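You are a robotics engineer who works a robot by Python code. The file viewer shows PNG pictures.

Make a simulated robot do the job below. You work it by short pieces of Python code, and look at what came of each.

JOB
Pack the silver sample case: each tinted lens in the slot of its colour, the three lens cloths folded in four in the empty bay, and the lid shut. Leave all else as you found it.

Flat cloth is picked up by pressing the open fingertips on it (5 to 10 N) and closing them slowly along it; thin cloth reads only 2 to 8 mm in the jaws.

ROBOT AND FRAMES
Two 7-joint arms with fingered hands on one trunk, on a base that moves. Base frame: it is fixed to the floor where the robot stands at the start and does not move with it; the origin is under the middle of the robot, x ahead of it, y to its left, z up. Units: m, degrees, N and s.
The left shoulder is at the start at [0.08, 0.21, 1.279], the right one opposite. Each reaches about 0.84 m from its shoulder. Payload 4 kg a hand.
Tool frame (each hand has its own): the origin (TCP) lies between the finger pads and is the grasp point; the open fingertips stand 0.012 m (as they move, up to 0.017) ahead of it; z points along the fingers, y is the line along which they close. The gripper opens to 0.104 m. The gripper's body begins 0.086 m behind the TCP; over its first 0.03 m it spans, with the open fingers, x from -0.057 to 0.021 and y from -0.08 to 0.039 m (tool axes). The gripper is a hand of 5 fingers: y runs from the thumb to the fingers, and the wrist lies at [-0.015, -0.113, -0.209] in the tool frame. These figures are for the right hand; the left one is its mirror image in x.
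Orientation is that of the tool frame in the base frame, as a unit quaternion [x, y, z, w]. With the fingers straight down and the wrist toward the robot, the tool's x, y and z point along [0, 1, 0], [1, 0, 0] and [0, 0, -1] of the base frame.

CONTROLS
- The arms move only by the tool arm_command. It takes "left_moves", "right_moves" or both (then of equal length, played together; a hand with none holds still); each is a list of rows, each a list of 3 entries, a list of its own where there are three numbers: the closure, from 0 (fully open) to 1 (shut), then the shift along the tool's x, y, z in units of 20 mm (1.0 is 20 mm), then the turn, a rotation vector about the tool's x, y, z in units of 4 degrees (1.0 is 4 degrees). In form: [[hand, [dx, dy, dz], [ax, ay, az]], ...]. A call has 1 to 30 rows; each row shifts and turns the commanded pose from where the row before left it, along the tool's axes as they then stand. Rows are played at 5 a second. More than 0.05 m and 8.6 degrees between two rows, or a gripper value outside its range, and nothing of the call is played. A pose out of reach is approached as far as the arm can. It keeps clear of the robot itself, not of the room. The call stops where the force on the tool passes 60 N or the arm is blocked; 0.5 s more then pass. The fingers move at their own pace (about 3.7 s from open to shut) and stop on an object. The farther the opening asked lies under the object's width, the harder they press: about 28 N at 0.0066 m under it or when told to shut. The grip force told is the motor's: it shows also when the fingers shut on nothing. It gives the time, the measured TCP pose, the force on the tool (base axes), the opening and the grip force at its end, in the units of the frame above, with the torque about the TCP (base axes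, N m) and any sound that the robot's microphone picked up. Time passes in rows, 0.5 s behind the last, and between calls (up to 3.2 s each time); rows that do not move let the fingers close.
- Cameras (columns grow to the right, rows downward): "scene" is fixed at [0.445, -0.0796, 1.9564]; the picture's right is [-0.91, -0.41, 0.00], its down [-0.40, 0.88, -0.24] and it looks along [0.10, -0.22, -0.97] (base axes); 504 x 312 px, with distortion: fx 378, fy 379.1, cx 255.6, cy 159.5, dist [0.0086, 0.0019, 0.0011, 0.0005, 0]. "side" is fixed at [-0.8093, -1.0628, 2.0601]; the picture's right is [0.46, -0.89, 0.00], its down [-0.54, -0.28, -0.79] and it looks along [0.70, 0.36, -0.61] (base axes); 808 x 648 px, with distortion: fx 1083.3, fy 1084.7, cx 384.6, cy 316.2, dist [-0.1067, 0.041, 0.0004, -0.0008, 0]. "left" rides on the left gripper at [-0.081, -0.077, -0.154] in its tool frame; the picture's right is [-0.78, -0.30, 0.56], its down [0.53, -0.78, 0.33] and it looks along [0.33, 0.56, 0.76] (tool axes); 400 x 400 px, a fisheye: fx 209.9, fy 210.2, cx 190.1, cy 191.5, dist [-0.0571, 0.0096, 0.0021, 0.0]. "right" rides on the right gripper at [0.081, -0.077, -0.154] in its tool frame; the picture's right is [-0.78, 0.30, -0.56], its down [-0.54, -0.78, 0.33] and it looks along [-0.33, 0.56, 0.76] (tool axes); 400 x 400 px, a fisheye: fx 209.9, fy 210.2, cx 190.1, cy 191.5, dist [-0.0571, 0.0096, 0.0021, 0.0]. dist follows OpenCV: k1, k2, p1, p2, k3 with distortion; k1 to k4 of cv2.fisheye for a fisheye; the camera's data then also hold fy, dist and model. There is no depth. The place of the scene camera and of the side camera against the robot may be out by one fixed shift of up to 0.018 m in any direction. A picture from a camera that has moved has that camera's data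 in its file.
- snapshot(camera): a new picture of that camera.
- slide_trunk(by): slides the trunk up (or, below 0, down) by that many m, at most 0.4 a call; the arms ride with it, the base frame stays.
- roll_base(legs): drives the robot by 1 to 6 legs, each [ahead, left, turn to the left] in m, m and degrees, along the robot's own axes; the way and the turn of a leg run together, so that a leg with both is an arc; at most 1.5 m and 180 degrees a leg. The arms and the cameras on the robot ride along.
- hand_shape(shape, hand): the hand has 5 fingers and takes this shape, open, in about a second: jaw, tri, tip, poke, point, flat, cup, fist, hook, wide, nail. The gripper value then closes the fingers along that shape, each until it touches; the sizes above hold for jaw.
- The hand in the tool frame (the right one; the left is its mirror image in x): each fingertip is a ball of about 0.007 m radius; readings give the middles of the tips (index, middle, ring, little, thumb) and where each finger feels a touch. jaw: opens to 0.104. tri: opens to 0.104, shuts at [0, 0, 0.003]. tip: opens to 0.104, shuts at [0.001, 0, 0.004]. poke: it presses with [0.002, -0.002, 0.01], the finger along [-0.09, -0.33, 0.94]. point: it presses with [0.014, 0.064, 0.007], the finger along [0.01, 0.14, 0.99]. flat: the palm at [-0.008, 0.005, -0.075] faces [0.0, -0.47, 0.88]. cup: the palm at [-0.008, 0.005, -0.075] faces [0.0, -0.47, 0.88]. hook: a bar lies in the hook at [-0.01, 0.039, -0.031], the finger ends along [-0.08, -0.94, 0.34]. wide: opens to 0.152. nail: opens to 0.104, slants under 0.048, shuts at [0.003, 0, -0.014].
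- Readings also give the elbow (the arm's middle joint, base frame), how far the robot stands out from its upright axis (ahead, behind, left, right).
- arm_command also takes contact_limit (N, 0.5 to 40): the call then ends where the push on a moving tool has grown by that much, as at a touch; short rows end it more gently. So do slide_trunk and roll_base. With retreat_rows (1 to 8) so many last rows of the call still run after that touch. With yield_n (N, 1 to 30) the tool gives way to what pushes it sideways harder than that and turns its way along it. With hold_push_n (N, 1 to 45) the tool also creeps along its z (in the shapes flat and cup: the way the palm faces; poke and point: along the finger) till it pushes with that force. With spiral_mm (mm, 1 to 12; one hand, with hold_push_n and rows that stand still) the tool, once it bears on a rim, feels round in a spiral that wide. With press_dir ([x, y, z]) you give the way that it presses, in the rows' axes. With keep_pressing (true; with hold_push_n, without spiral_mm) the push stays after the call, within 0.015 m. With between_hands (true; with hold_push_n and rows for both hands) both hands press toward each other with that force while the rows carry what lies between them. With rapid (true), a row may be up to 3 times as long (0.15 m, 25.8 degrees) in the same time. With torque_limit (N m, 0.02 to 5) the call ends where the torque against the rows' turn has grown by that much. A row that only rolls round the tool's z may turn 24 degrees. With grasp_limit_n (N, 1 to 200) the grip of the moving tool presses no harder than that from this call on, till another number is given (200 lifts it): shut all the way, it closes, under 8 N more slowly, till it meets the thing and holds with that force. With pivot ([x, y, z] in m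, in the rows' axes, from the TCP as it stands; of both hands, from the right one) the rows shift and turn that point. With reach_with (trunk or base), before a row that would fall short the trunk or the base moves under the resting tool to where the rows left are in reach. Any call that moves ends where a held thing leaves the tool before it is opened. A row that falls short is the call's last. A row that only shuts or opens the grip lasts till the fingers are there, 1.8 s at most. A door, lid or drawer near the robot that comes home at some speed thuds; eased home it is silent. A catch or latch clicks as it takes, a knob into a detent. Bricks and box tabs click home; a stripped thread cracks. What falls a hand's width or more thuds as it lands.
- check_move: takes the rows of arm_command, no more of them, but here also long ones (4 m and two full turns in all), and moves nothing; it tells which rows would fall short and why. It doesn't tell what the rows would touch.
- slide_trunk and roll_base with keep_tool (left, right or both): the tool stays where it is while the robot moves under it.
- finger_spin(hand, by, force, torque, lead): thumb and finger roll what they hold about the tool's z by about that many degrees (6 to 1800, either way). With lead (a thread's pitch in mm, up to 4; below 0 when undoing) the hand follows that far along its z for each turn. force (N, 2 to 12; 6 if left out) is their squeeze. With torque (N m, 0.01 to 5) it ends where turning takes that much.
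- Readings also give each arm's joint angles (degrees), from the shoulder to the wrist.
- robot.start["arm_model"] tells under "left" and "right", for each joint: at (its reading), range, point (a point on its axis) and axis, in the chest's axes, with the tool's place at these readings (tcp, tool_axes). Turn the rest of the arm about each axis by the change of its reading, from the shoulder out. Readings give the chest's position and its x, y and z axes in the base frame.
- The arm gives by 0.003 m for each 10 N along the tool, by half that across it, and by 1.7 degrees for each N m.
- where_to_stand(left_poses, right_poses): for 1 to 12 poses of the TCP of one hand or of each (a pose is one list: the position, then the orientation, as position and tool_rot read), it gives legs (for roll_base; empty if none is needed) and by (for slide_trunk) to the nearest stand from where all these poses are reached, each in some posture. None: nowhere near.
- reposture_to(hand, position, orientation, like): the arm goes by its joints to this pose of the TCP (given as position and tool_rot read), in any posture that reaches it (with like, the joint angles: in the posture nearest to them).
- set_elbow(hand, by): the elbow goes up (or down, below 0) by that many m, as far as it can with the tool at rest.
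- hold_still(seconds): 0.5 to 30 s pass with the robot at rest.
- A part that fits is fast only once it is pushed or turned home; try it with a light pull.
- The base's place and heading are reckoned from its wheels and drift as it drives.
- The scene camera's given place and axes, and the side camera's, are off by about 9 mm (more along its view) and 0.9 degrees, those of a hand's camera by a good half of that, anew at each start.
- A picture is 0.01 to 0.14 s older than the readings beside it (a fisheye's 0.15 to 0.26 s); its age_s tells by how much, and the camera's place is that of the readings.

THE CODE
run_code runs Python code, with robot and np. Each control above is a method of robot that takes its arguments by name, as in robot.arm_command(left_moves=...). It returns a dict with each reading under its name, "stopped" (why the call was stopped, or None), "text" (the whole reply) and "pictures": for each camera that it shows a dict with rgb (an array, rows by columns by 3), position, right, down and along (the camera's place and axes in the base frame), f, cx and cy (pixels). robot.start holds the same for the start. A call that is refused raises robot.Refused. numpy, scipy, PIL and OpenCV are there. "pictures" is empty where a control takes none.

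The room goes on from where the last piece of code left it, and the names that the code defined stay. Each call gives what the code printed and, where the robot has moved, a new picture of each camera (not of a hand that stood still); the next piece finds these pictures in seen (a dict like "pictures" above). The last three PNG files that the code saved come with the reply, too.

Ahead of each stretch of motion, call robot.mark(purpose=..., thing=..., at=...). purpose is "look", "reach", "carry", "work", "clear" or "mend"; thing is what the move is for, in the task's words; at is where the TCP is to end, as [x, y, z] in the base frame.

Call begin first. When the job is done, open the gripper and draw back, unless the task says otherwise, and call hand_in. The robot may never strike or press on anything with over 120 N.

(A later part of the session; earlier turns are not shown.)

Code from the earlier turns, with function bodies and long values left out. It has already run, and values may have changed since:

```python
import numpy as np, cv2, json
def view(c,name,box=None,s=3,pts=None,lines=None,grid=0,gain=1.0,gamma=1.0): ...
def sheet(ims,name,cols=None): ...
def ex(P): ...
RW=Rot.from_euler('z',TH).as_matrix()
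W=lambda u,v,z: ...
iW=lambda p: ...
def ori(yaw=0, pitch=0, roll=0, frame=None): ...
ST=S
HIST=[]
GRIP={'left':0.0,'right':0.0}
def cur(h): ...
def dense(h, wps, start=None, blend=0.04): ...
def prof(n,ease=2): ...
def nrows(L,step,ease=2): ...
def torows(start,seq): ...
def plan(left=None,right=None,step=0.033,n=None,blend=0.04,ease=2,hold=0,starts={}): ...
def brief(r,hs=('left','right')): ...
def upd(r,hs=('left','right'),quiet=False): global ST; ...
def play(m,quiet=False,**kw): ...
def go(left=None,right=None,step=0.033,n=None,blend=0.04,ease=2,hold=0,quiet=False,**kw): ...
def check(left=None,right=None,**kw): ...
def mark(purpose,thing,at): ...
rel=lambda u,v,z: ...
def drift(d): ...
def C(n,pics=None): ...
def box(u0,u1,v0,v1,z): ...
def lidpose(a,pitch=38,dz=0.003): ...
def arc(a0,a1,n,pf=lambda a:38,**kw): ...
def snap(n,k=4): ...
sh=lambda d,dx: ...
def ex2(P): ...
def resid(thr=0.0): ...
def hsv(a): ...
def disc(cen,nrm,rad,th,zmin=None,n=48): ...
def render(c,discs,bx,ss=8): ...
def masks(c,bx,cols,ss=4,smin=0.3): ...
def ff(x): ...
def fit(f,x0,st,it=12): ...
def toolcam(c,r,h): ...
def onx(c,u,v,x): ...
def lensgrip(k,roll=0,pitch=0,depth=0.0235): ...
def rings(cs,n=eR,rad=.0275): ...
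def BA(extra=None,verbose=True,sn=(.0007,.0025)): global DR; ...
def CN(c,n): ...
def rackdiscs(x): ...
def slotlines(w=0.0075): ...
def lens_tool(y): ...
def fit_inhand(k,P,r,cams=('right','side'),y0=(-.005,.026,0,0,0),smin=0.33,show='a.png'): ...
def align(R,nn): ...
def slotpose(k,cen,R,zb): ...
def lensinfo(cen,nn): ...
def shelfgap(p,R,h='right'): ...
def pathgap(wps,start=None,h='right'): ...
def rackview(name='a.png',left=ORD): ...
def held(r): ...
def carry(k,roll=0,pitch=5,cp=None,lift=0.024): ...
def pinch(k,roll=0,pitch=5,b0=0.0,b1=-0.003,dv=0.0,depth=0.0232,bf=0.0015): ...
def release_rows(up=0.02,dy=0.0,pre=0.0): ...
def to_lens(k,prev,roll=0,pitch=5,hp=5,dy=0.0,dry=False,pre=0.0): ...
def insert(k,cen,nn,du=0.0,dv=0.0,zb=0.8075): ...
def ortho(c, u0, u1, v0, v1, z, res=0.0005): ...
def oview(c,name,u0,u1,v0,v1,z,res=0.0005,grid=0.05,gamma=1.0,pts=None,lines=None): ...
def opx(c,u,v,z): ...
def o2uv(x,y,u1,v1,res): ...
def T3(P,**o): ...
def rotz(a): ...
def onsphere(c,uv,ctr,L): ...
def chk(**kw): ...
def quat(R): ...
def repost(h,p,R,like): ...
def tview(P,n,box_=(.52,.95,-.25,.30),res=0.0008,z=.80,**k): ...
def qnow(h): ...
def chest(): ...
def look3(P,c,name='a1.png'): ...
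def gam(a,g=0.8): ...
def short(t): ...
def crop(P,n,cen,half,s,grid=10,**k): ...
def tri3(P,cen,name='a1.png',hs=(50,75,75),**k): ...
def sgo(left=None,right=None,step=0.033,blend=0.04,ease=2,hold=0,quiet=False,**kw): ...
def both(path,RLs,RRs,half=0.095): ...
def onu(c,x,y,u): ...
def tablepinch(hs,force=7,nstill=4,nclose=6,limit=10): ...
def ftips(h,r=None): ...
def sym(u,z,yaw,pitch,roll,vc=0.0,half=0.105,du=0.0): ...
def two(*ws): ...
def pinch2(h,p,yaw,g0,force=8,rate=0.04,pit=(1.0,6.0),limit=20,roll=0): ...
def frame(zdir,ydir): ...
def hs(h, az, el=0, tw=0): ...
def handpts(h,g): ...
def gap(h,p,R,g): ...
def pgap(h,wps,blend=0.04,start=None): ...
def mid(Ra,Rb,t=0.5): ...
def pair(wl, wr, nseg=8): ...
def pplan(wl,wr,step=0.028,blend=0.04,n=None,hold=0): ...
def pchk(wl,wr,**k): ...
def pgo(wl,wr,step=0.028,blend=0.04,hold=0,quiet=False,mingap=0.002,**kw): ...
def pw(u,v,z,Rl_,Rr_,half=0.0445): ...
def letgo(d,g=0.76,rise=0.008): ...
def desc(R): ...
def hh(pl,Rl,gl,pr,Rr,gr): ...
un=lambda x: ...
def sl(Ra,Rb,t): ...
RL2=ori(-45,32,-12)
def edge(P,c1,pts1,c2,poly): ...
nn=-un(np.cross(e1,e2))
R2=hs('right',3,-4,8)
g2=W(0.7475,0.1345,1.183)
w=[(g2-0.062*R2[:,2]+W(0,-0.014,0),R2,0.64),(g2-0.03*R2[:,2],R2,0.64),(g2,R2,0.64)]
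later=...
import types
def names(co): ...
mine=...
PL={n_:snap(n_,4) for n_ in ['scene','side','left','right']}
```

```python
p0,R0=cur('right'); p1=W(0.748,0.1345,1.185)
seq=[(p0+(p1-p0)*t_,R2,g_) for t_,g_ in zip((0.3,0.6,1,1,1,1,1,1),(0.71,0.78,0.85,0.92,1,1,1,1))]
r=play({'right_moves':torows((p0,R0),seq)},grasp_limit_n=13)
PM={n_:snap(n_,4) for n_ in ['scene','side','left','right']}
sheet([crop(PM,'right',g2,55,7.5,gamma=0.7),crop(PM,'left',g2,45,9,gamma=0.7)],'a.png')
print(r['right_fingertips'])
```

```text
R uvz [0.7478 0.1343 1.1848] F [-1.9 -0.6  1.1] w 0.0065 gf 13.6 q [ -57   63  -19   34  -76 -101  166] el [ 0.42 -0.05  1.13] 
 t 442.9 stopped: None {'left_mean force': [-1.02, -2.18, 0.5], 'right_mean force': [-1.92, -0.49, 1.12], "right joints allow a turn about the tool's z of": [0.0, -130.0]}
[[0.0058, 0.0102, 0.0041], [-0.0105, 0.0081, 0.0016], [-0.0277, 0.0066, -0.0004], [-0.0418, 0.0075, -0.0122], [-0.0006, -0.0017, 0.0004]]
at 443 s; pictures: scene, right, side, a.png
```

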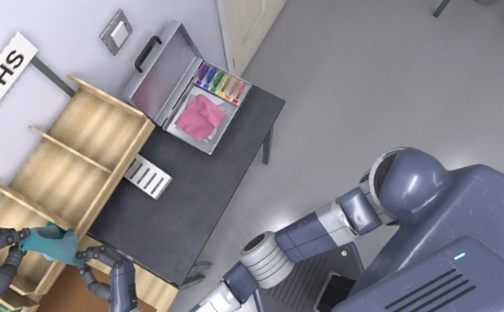

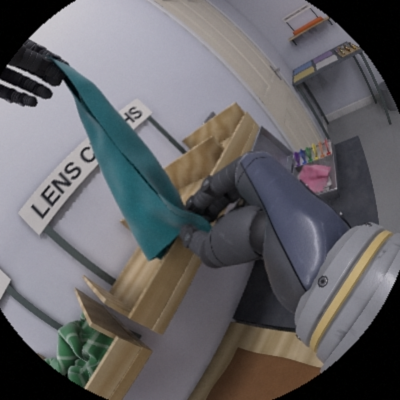

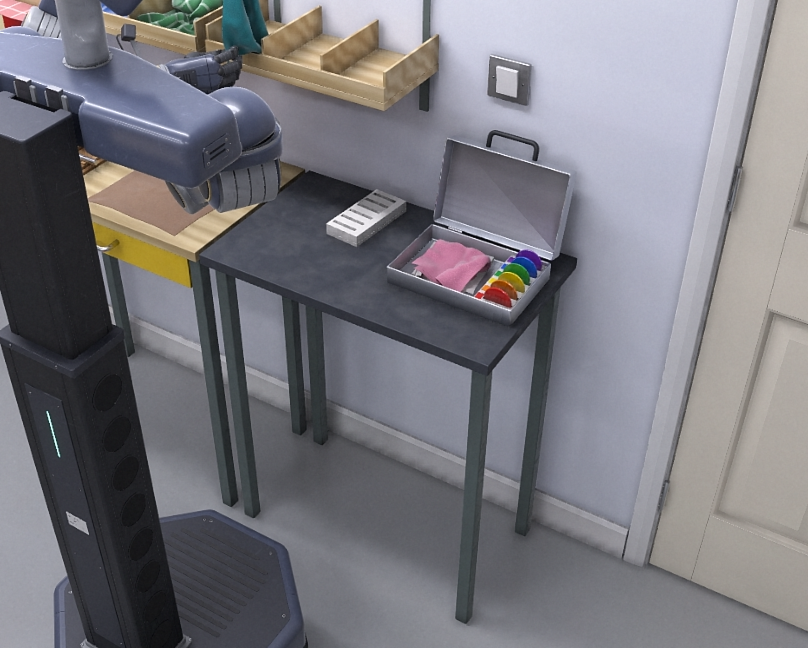

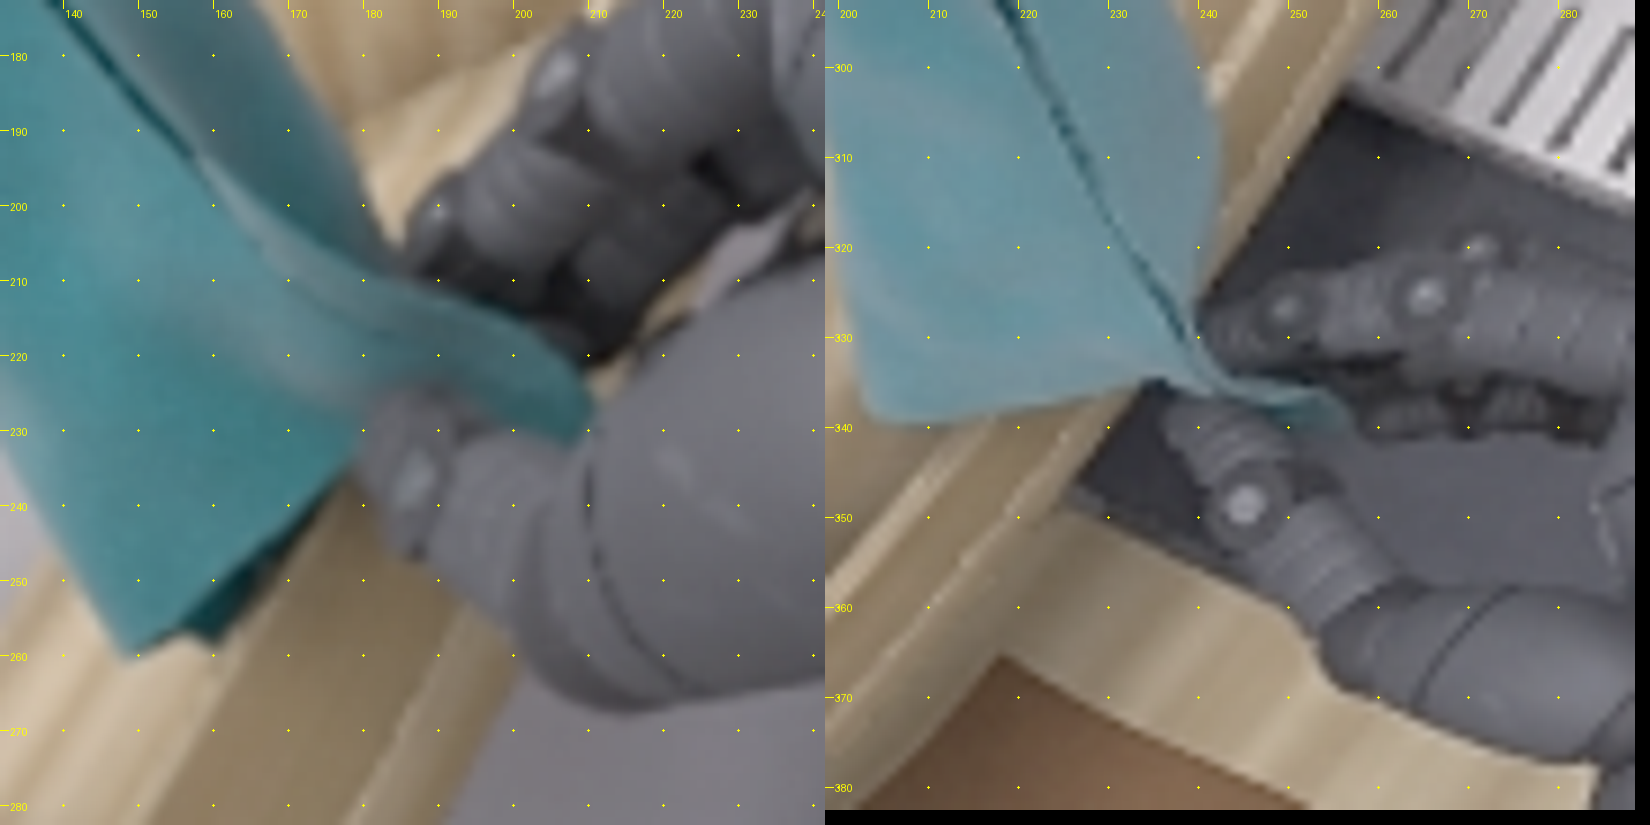

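```python
print(np.linalg.norm(cur('left')[0]-cur('right')[0]))
wl=[(W(0.745,0.125,1.398),RL2),(W(0.705,0.15,1.40),ori(-38,38,-12)),(W(0.655,0.14,1.385),ori(-30,42,-12)),(W(0.60,0.11,1.22),ori(-24,28,-12)),(W(0.575,0.102,1.07),ori(-20,20,-12))]
wr=[(W(0.72,0.075,1.212),hs('right',15,-12,25)),(W(0.683,0.005,1.275),hs('right',30,-22,48)),(W(0.65,-0.06,1.365),ori(22,50,28)),(W(0.60,-0.092,1.22),ori(20,30,30)),(W(0.575,-0.102,1.07),ori(18,20,30))]
print(pchk(wl,wr)); print([hh(*a_,1,*b_,1) for a_,b_ in zip(wl,wr)]); print([round(float(np.linalg.norm(a_[0]-b_[0])),3) for a_,b_ in zip(wl,wr)])
```

```text
0.2130279559118943
('every row is in reach', (30, np.float64(0.1853), np.float64(0.2099), (0.1667, 'lip', 13), (0.0376, 'lip', 4)))
[(0.1652, 16, 1), (0.1653, 0, 0), (0.1691, 0, 0), (0.17, 0, 0), (0.1722, 0, 0)]
[0.194, 0.193, 0.201, 0.202, 0.204]
at 443 s; pictures: scene, side
```

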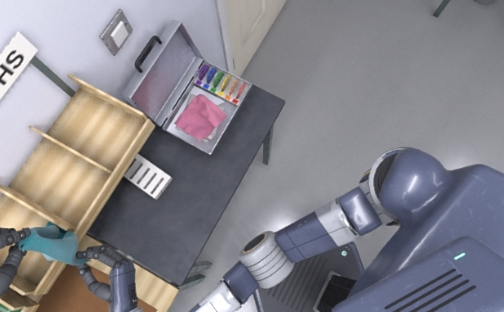

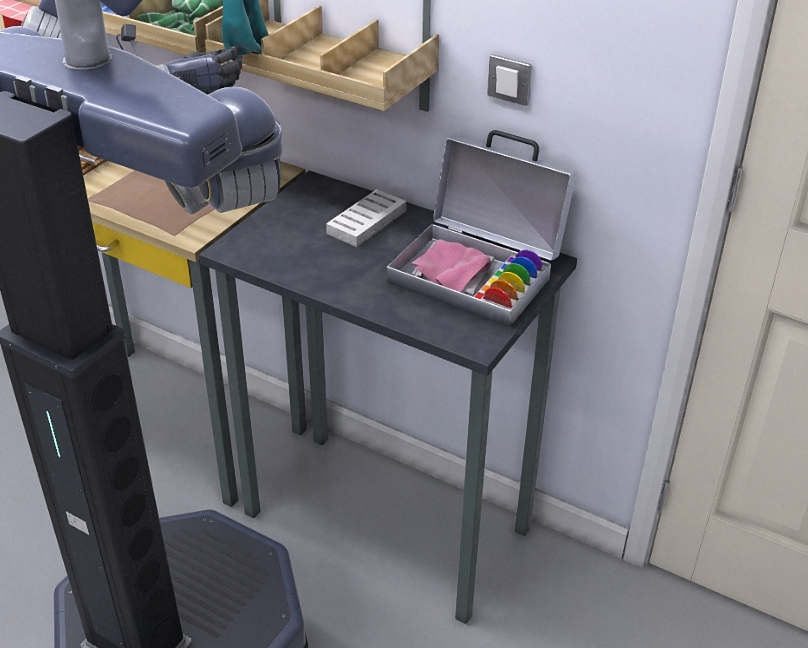

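```python
wl[-1]=(W(0.575,0.104,1.07),wl[-1][1]); wr[-1]=(W(0.575,-0.104,1.07),wr[-1][1])
mark('carry','teal lens cloth',W(0.575,0,1.07))
r=pgo(wl,wr,step=0.029)
PN={n_:snap(n_,4) for n_ in ['scene','side','left','right']}
cen=W(0.58,0,0.96)
sheet([view(C('right',PN),None,s=2.2,gamma=0.8),view(C('left',PN),None,s=2.2,gamma=0.8)],'a.png')
sheet([crop(PN,'scene',cen,70,6),crop(PN,'side',cen,100,4.2)],'b.png')
```

```text
L uvz [0.575  0.1042 1.0704] F [-0.5 -3.1 -0.6] w 0.0 gf 12.9 q [ 98   6 -78 139  45 -90 -14] el [0.25 0.18 0.98] 
R uvz [ 0.5742 -0.1034  1.069 ] F [-1.3  2.5  0.6] w 0.0054 gf 13.2 q [ 14  -4 -12 135  41 -80  -3] el [ 0.24 -0.26  0.98] 
 t 449.9 stopped: None {"left joints allow a turn about the tool's z of": [230.0, -20.0], "right joints allow a turn about the tool's z of": [60.0, -220.0]}
at 450 s; pictures: scene, right, left, side, a.png, b.png
```

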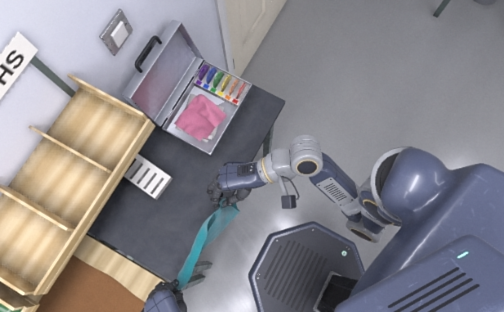

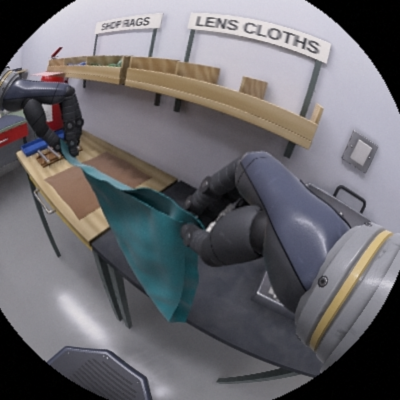

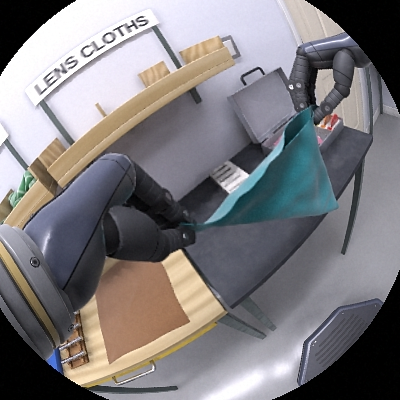

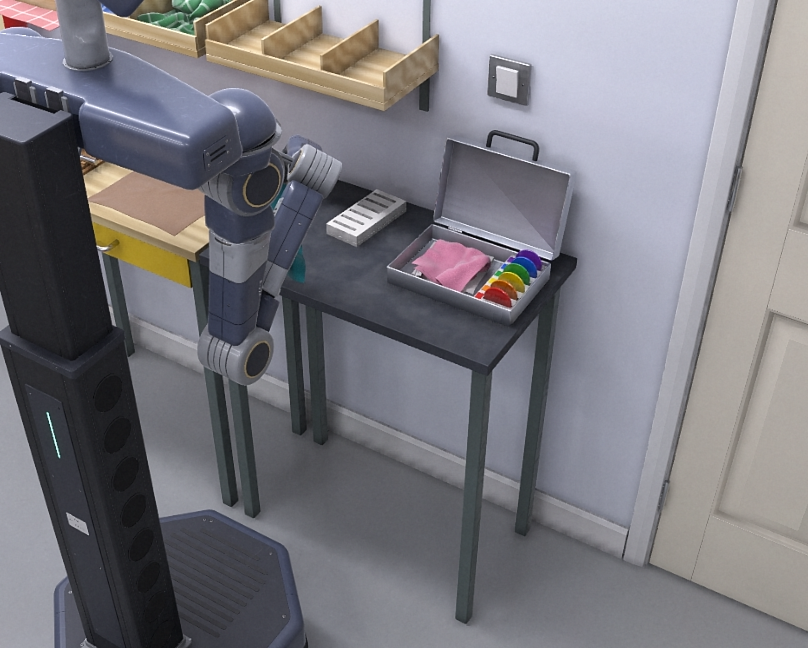

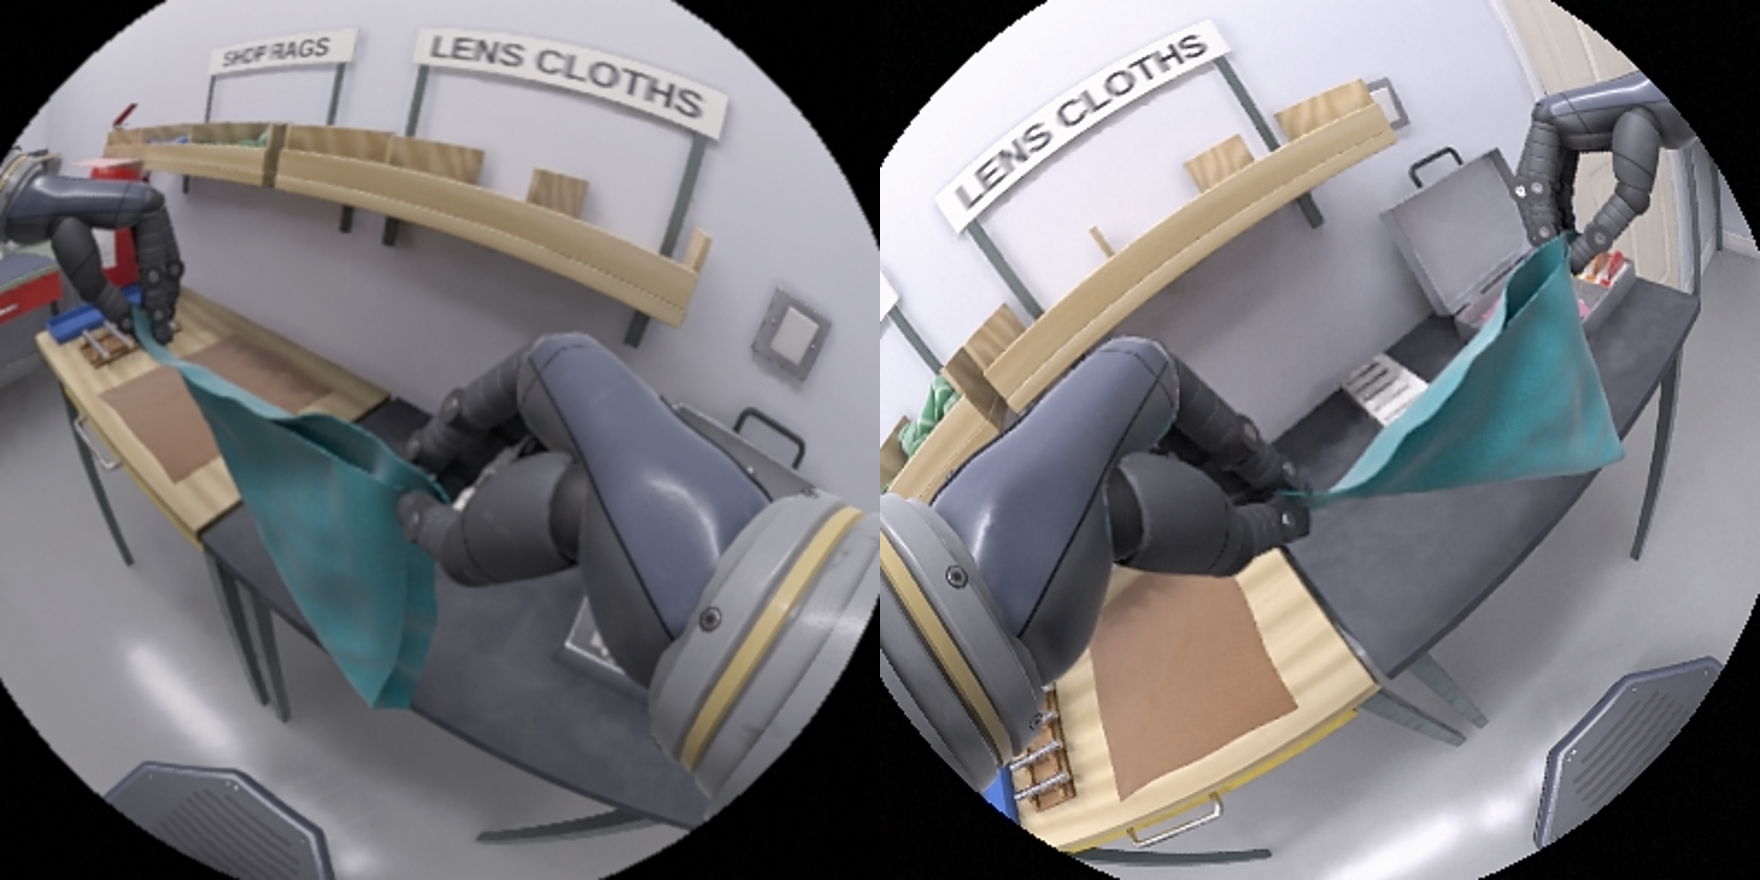

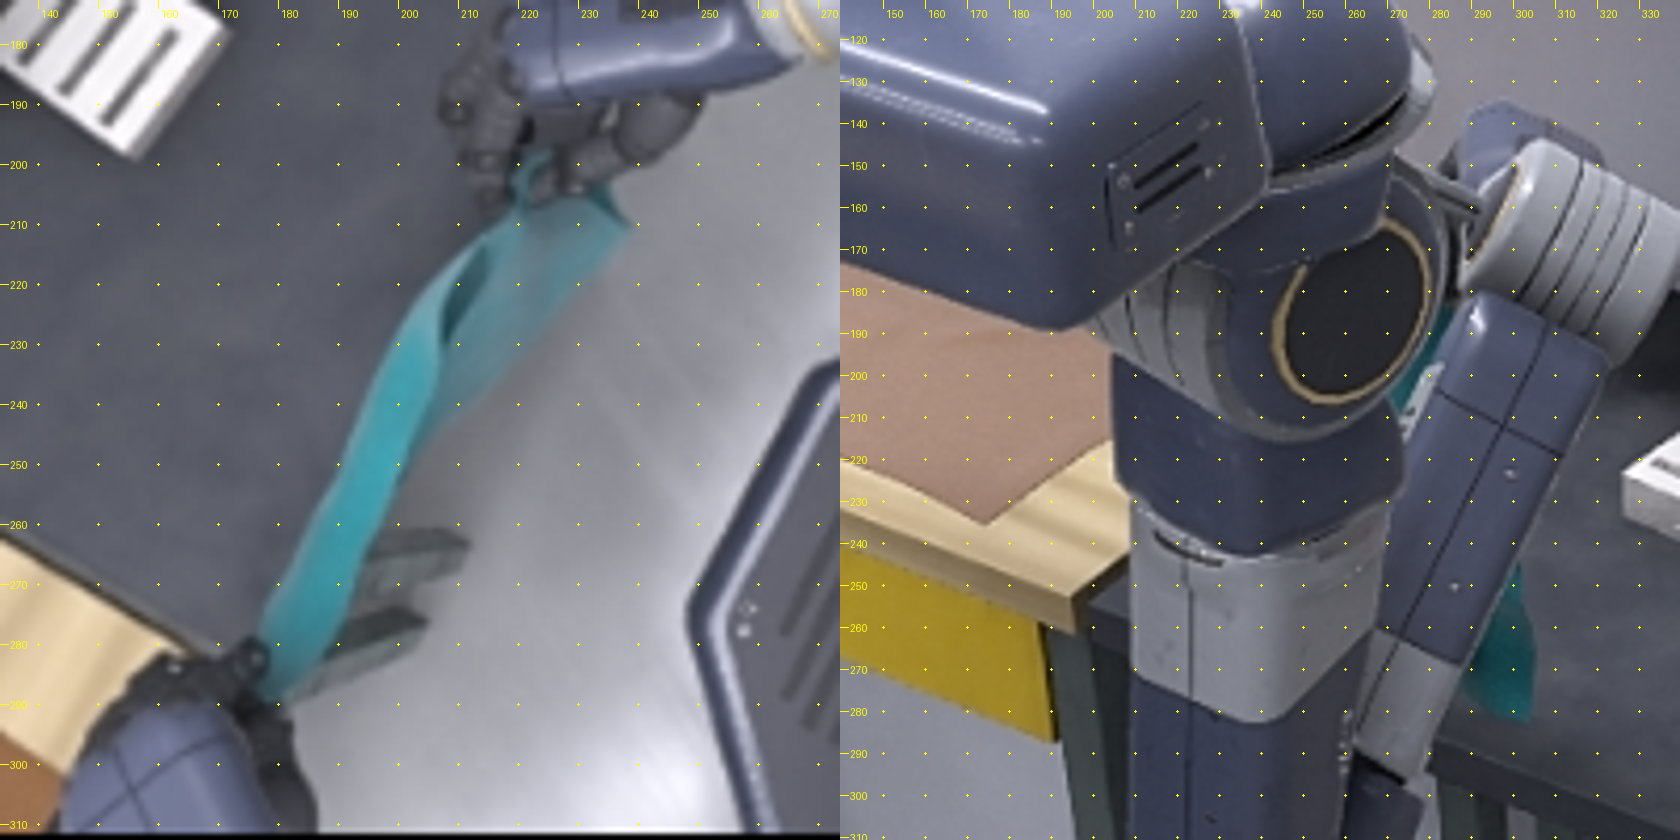

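```python
PO={n_:snap(n_,14) for n_ in ['scene','left','right']}
pr,Rr=cur('right')
sheet([view(C('right',PO),None,box=(135,175,225,265),s=10,grid=10,gamma=0.6),view(C('left',PO),None,box=(275,85,335,145),s=15,grid=10,gamma=0.7)],'a.png')
view(C('scene',PO),'b.png',box=(195,180,255,240),s=14,grid=10,gamma=0.7)
print(ST['right_fingertips'],[ (k,v) for k,v in ST.items() if 'touch' in k])
```

```text
[[0.007, 0.0102, 0.0044], [-0.0105, 0.0081, 0.0016], [-0.028, 0.005, 0.0001], [-0.0412, 0.0067, -0.012], [-0.0005, -0.0006, -0.0001]] []
at 450 s; pictures: a.png, b.png
```

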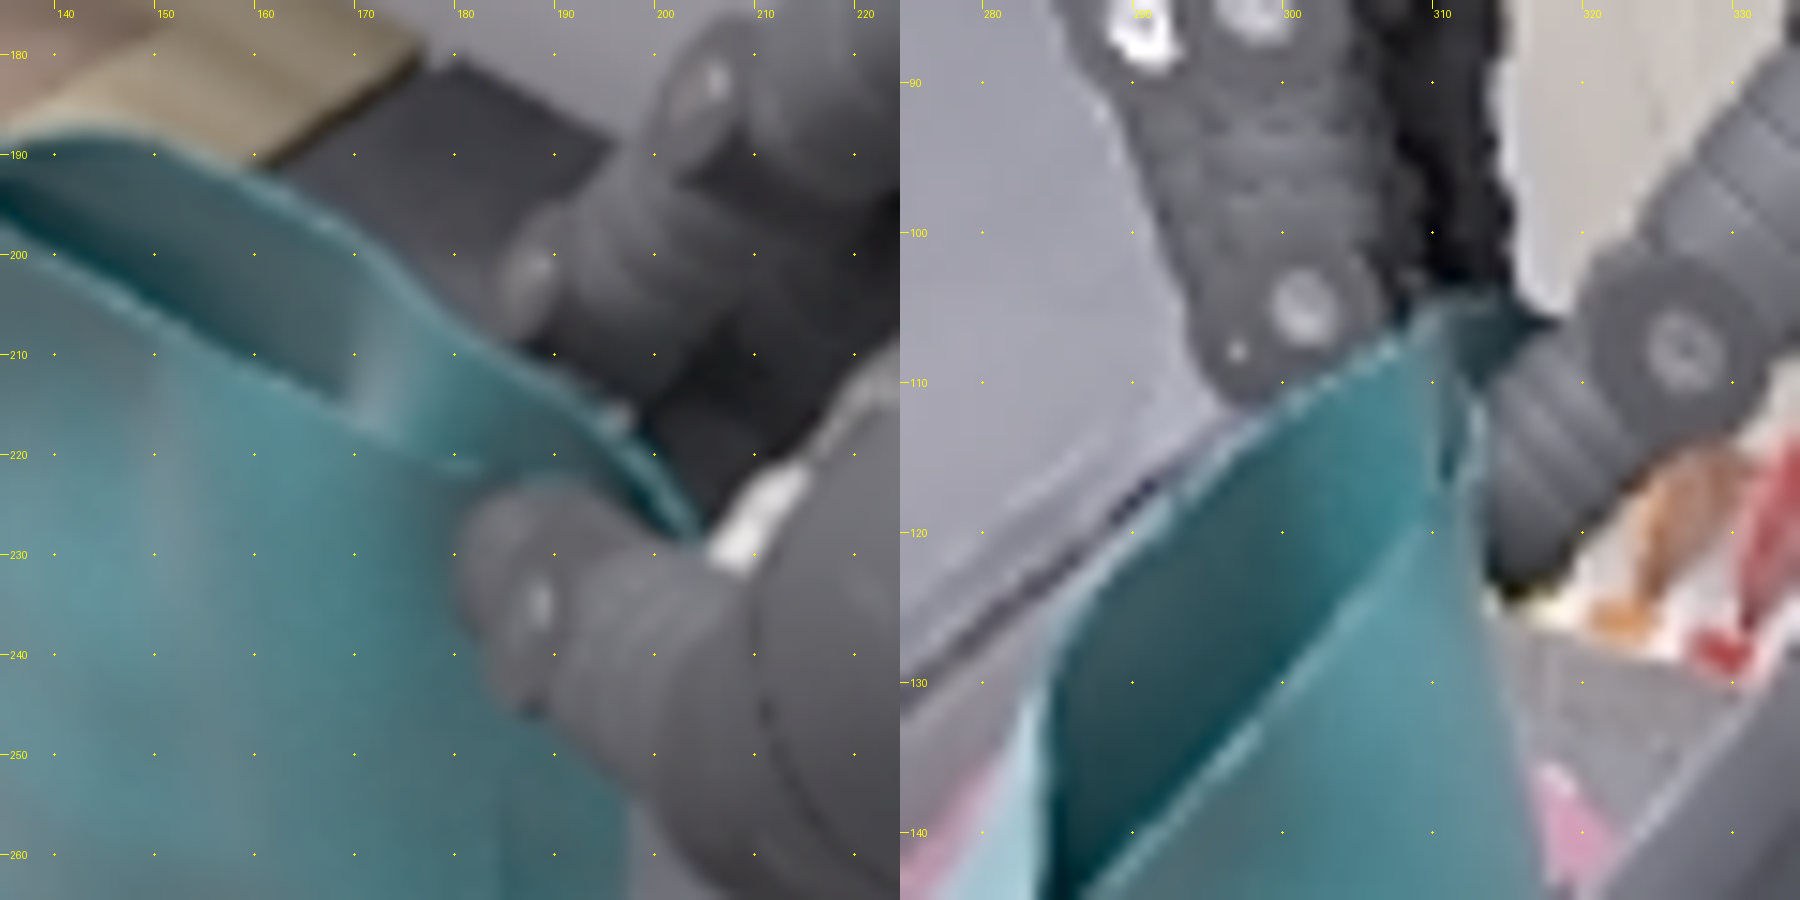

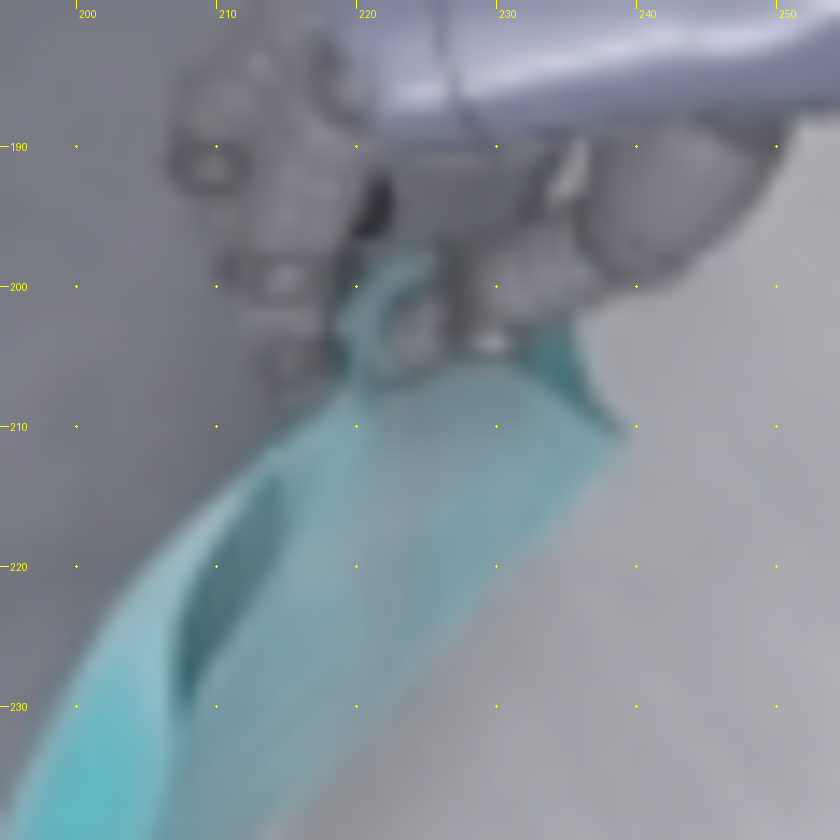

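```python
sheet([view(C('right',PO),None,box=(45,130,215,330),s=5,grid=10,gamma=0.7),view(C('left',PO),None,box=(175,85,345,240),s=5.6,grid=10,gamma=0.8)],'a.png')
view(C('scene',PO),'b.png',box=(165,190,250,300),s=9,grid=10,gamma=0.8)
```

```text
at 450 s; pictures: a.png, b.png
```

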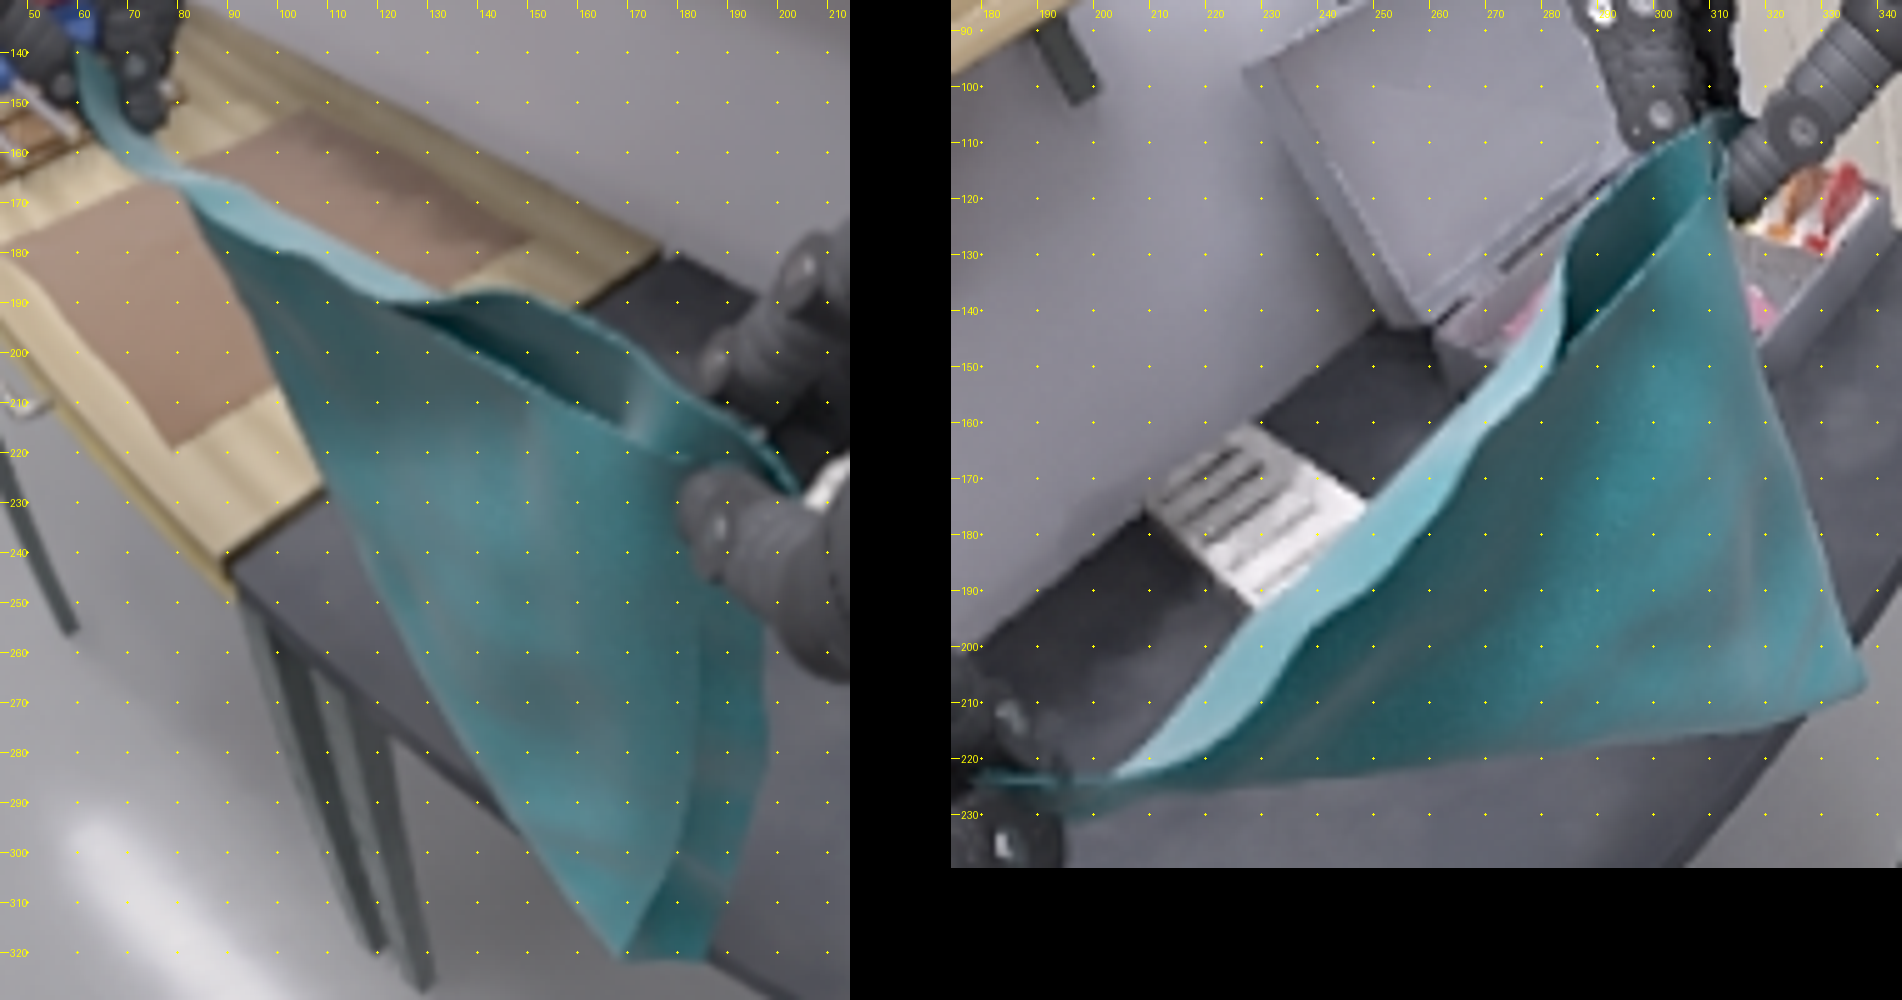

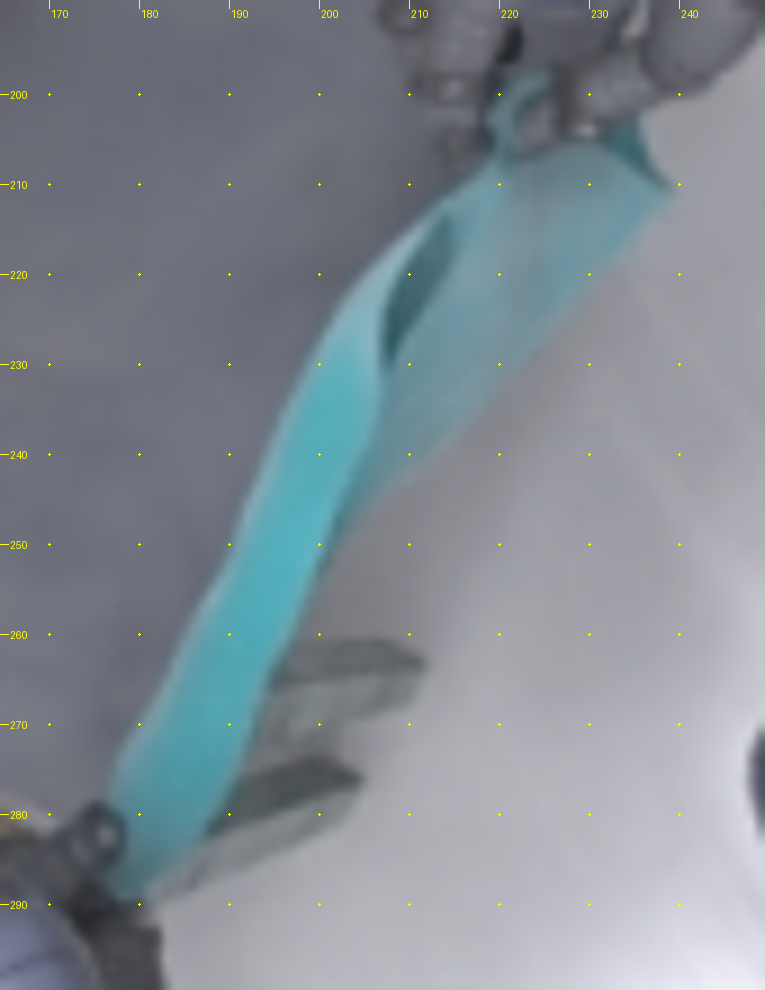

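```python
pl,Rl=cur('left'); pr,Rr=cur('right')
bt=T3(PO,right=(168,321),left=(338,207),scene=(239,211)); print(bt,np.linalg.norm(W(*bt[0])-pl),np.linalg.norm(W(*bt[0])-pr))
b2=T3({**PO,'side':PN['side']},right=(186,321),side=(303,282)); print(b2,np.linalg.norm(W(*b2[0])-pl),np.linalg.norm(W(*b2[0])-pr))
print('front edge'); Fe=edge(PO,'left',[(310,105),(300,112),(291,119),(285,128),(283,140),(282,151),(270,162),(262,174),(252,187),(238,198),(230,211),(220,220),(205,223)],'right',[(204,228),(197,218),(188,212),(180,207),(170,199),(160,193),(148,188),(138,188),(130,190),(120,189),(112,186),(104,180),(97,179),(88,174),(80,167),(70,163),(62,153),(60,141)])
print('other edge'); Be=edge(PO,'left',[(311,118),(305,126),(298,134),(291,141),(285,148)],'right',[(186,221),(178,221),(168,216),(155,209),(145,203),(135,197),(122,191)])
print(iW(pl),iW(pr))
```

```text
(array([ 0.5489, -0.1234,  0.8843]), array([0.0004, 0.0003, 0.0004])) 0.29518419175639976 0.18746794793422497
(array([ 0.5742, -0.1439,  0.8551]), array([0.0024, 0.0024])) 0.32851743766671265 0.2176862148428309
front edge
(310, 105) [187. 211.] [ 0.5751 -0.0989  1.087 ] [0. 0.]
(300, 112) [170. 199.] [ 0.5786 -0.0786  1.0862] [0. 0.]
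(291, 119) [ 60. 141.] [0.5201 0.0071 1.133 ] [0. 0.]
(285, 128) [172. 201.] [ 0.6012 -0.0677  1.0644] [0. 0.]
(283, 140) [201. 224.] [ 0.6391 -0.0948  1.0179] [0. 0.]
(282, 151) [116. 188.] [ 0.5662 -0.0189  1.0729] [0. 0.]
(270, 162) [122. 189.] [ 0.5814 -0.0108  1.0583] [0. 0.]
(262, 174) [101. 180.] [0.5687 0.0132 1.0659] [0. 0.]
(252, 187) [ 96. 178.] [0.5716 0.0276 1.0587] [0. 0.]
(238, 198) [114. 187.] [0.605  0.0327 1.0261] [0. 0.]
(230, 211) [ 70. 163.] [0.5559 0.0645 1.0713] [0.0003 0.0003]
(220, 220) [ 70. 163.] [0.5603 0.075  1.0658] [0. 0.]
(205, 223) [128. 190.] [0.6752 0.0741 0.9598] [0. 0.]
other edge
(311, 118) [178. 221.] [ 0.574  -0.0932  1.0717] [0. 0.]
(305, 126) [122. 191.] [ 0.55   -0.0453  1.092 ] [0.0002 0.0002]
(298, 134) [122. 191.] [ 0.5564 -0.0387  1.0846] [0.0002 0.0002]
(291, 141) [177. 220.] [ 0.6045 -0.0765  1.0378] [0. 0.]
(285, 148) [122. 191.] [ 0.5678 -0.0258  1.0715] [0. 0.]
[0.575  0.1042 1.0704] [ 0.5742 -0.1034  1.069 ]
at 450 s; pictures: none, as the robot has not moved
```

```python
print('front edge'); Fe=edge(PO,'left',[(310,105),(300,112),(291,119),(285,128),(283,140),(282,151),(270,162),(262,174),(252,187),(238,198),(230,211),(220,220),(205,223)],'scene',[(224,197),(220,200),(219,207),(214,212),(209,218),(206.5,226),(207,234),(203,246),(198,259),(193,269),(189,279),(184,286),(180,290)])
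print('other edge'); Be=edge(PO,'left',[(311,118),(305,126),(298,134),(291,141),(285,148)],'scene',[(221,205),(218,210),(215,216),(212,223),(208,231),(205,237)])
Fe=np.array(Fe); print(np.linalg.norm(np.diff(Fe,axis=0),axis=1).sum())
```

```text
front edge
(310, 105) [220. 200.] [ 0.5815 -0.1081  1.0819] [0. 0.]
(300, 112) [215. 211.] [ 0.5787 -0.0788  1.0861] [0. 0.]
(291, 119) [210. 217.] [ 0.5822 -0.0624  1.0842] [0.0001 0.0001]
(285, 128) [207. 224.] [ 0.5802 -0.0462  1.0816] [0.0001 0.0001]
(283, 140) [207. 232.] [ 0.5717 -0.0296  1.0782] [0. 0.]
(282, 151) [206. 236.] [ 0.5699 -0.0223  1.0693] [0. 0.]
(270, 162) [203. 246.] [0.5644 0.0021 1.0746] [0.0002 0.0002]
(262, 174) [200. 253.] [0.562  0.0177 1.0726] [0.0001 0.0001]
(252, 187) [198. 260.] [0.5604 0.0334 1.0702] [0.0002 0.0002]
(238, 198) [194. 267.] [0.559  0.0514 1.0733] [0. 0.]
(230, 211) [192. 272.] [0.5585 0.0634 1.0678] [0.0002 0.0002]
(220, 220) [190. 278.] [0.5564 0.0757 1.0699] [0. 0.]
(205, 223) [186. 283.] [0.5561 0.0876 1.079 ] [0.0002 0.0002]
other edge
(311, 118) [220. 207.] [ 0.5755 -0.0954  1.0702] [0. 0.]
(305, 126) [217. 213.] [ 0.5758 -0.0789  1.0673] [0. 0.]
(298, 134) [213. 221.] [ 0.574  -0.0595  1.0674] [0. 0.]
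(291, 141) [210. 227.] [ 0.5727 -0.0428  1.0683] [0. 0.]
(285, 148) [207. 232.] [ 0.5721 -0.03    1.0673] [0. 0.]
0.21023471247020847
at 450 s; pictures: none, as the robot has not moved
```

```python
mark('mend','stray corner of the teal lens cloth',W(0.574,-0.118,1.069))
def spread(d,**kw):
    p0,R0=cur('right'); seq=[(p0+W(0,-d*t_,0),R0,1.0) for t_ in (0.33,0.67,1,1,1)]
    r=play({'right_moves':torows((p0,R0),seq)},**kw)
    P_={n_:snap(n_,6) for n_ in ['left','right']}
    sheet([view(C('right',P_),None,box=(125,170,225,270),s=7,grid=10,gamma=0.6),view(C('left',P_),None,box=(275,90,335,150),s=11.6,grid=10,gamma=0.7),view(C('left',P_),None,box=(160,195,220,255),s=9,grid=10,gamma=0.7)],'a.png')
    print(r['right_fingertips'],r['left_fingertips'],np.linalg.norm(cur('left')[0]-cur('right')[0])); return P_
PP=spread(0.010,grasp_limit_n=8)
```

```text
R uvz [ 0.5739 -0.1126  1.069 ] F [-1.   3.8 -1. ] w 0.0031 gf 8.3 q [ 16  -4 -10 135  43 -82  -4] el [ 0.24 -0.25  0.98] 
 t 451.8 stopped: None {'left_mean force': [-0.7, -4.04, -0.57], 'right_mean force': [-0.82, 3.75, -0.98], "right joints allow a turn about the tool's z of": [60.0, -220.0]}
[[0.0066, 0.0103, 0.0054], [-0.0106, 0.008, 0.0032], [-0.0281, 0.0038, 0.0001], [-0.0416, 0.0063, -0.0121], [0.0, -0.0018, 0.0007]] [[-0.0055, 0.004, 0.0037], [0.0099, -0.0043, 0.0015], [0.028, 0.0004, 0.0004], [0.0423, 0.0012, -0.0122], [0.0001, -0.005, 0.0029]] 0.2165616309506372
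at 454 s; pictures: scene, right, side
```

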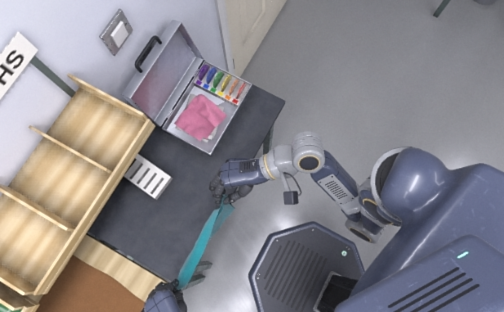

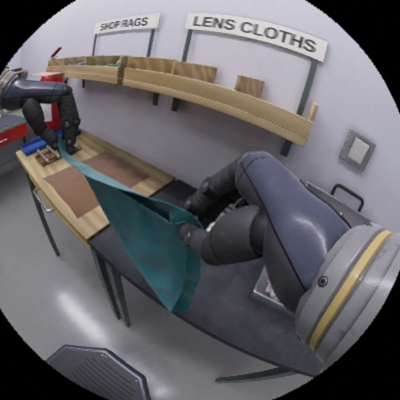

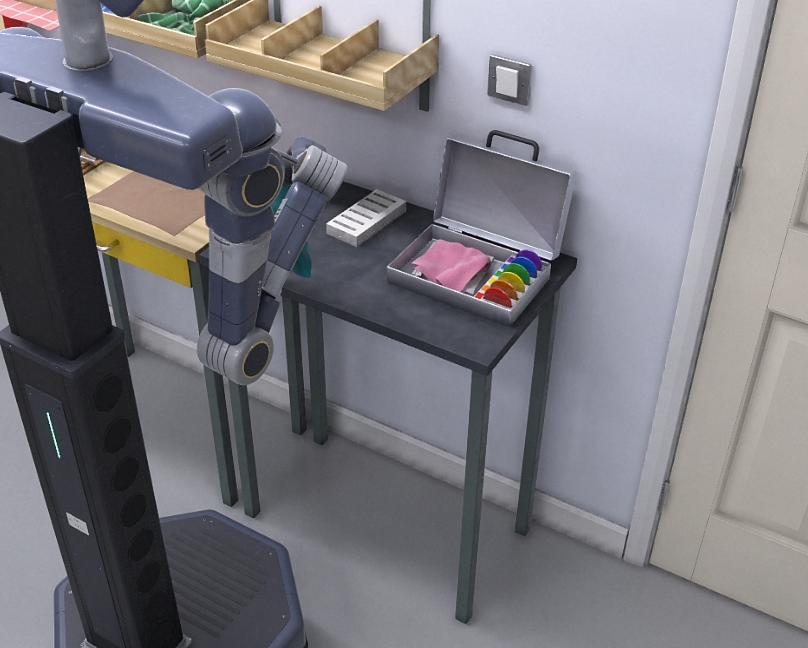

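View /workdir/runs/start0/a.png

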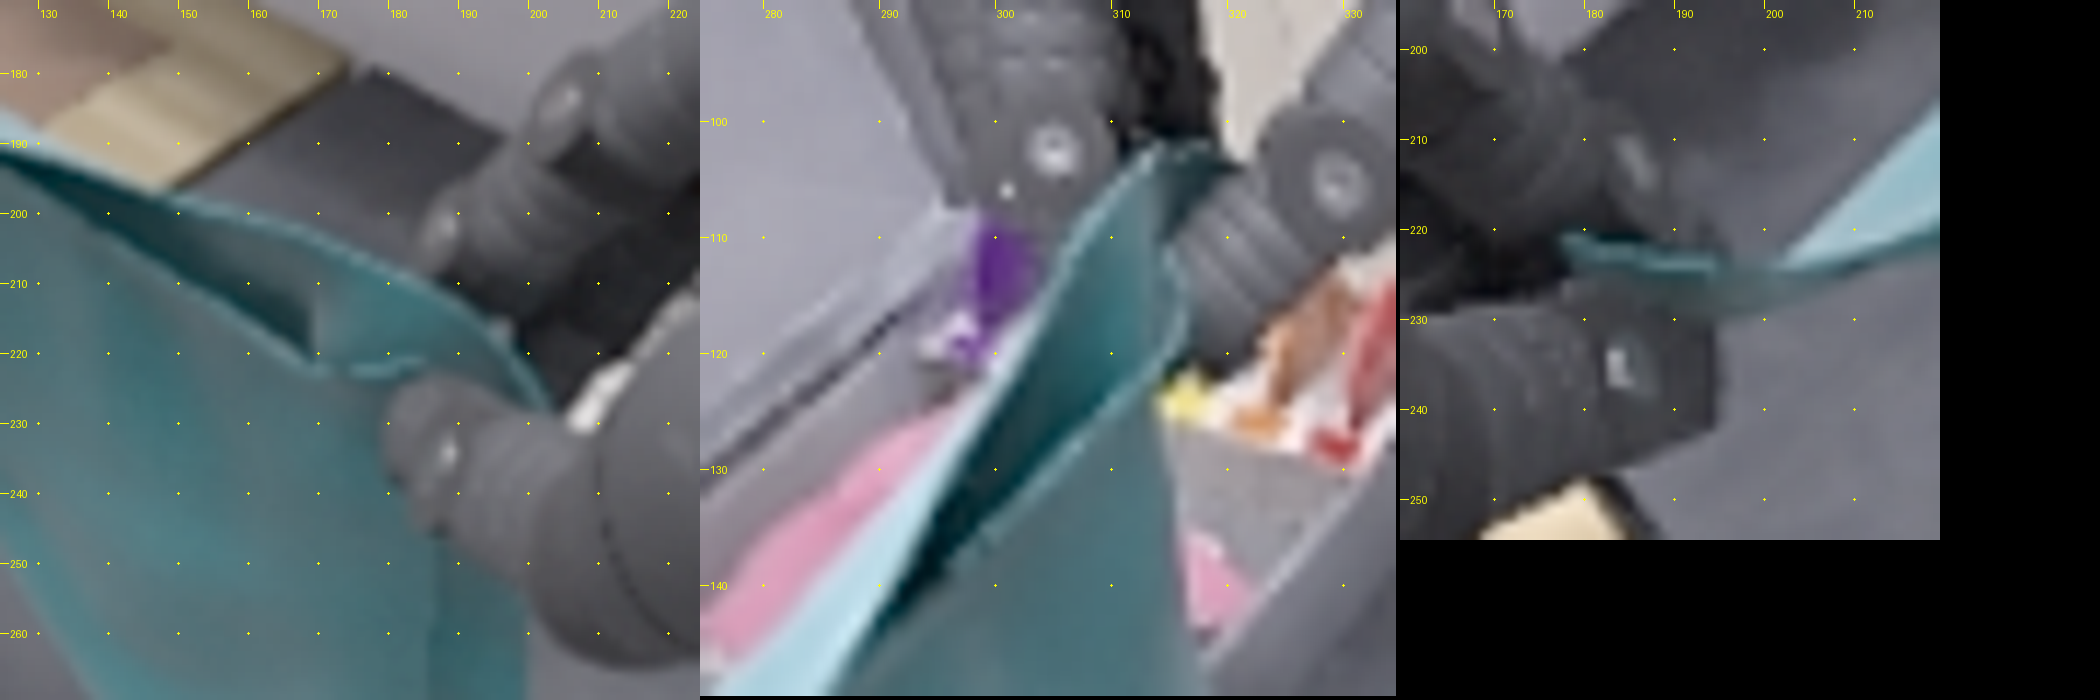

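```python
for r_ in HIST[-6:]: print(r_['clock'],r_['left_fingertips'][:2],r_['left_fingertips'][4],r_['left_force'],r_['right_force'])
sheet([view(C('right',PO),None,box=(150,185,215,260),s=10,grid=10,gamma=0.6),view(C('right',PP),None,box=(150,185,215,260),s=10,grid=10,gamma=0.6)],'b.png')
sheet([view(C('left',PO),None,box=(165,200,225,250),s=12,grid=10,gamma=0.6),view(C('left',PP),None,box=(165,200,225,250),s=12,grid=10,gamma=0.6)],'c.png')
```

```text
430.2 [[-0.0073, 0.003, 0.0041], [0.0104, -0.0003, 0.0041]] [0.0002, -0.0073, 0.005] [-2.3, -0.9, 0.8] [-0.3, 1.0, 0.7]
436.6 [[-0.0055, 0.004, 0.0037], [0.0097, -0.0017, 0.0033]] [0.0001, -0.005, 0.0029] [-2.2, -1.4, 0.3] [-1.6, 2.2, 0.0]
439.9 [[-0.0055, 0.004, 0.0037], [0.0097, -0.0017, 0.0033]] [0.0001, -0.005, 0.0029] [-0.9, -2.1, 0.5] [-1.4, -0.9, 0.1]
442.9 [[-0.0055, 0.004, 0.0037], [0.0097, -0.0017, 0.0033]] [0.0001, -0.005, 0.0029] [-1.1, -2.2, 0.4] [-1.9, -0.5, 1.1]
449.9 [[-0.0055, 0.004, 0.0037], [0.0098, -0.0028, 0.0021]] [0.0001, -0.005, 0.0029] [-0.7, -3.1, -0.6] [-1.1, 2.6, 0.6]
451.8 [[-0.0055, 0.004, 0.0037], [0.0099, -0.0043, 0.0015]] [0.0001, -0.005, 0.0029] [-0.7, -4.2, -0.6] [-0.7, 3.9, -1.0]
at 454 s; pictures: b.png, c.png
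```

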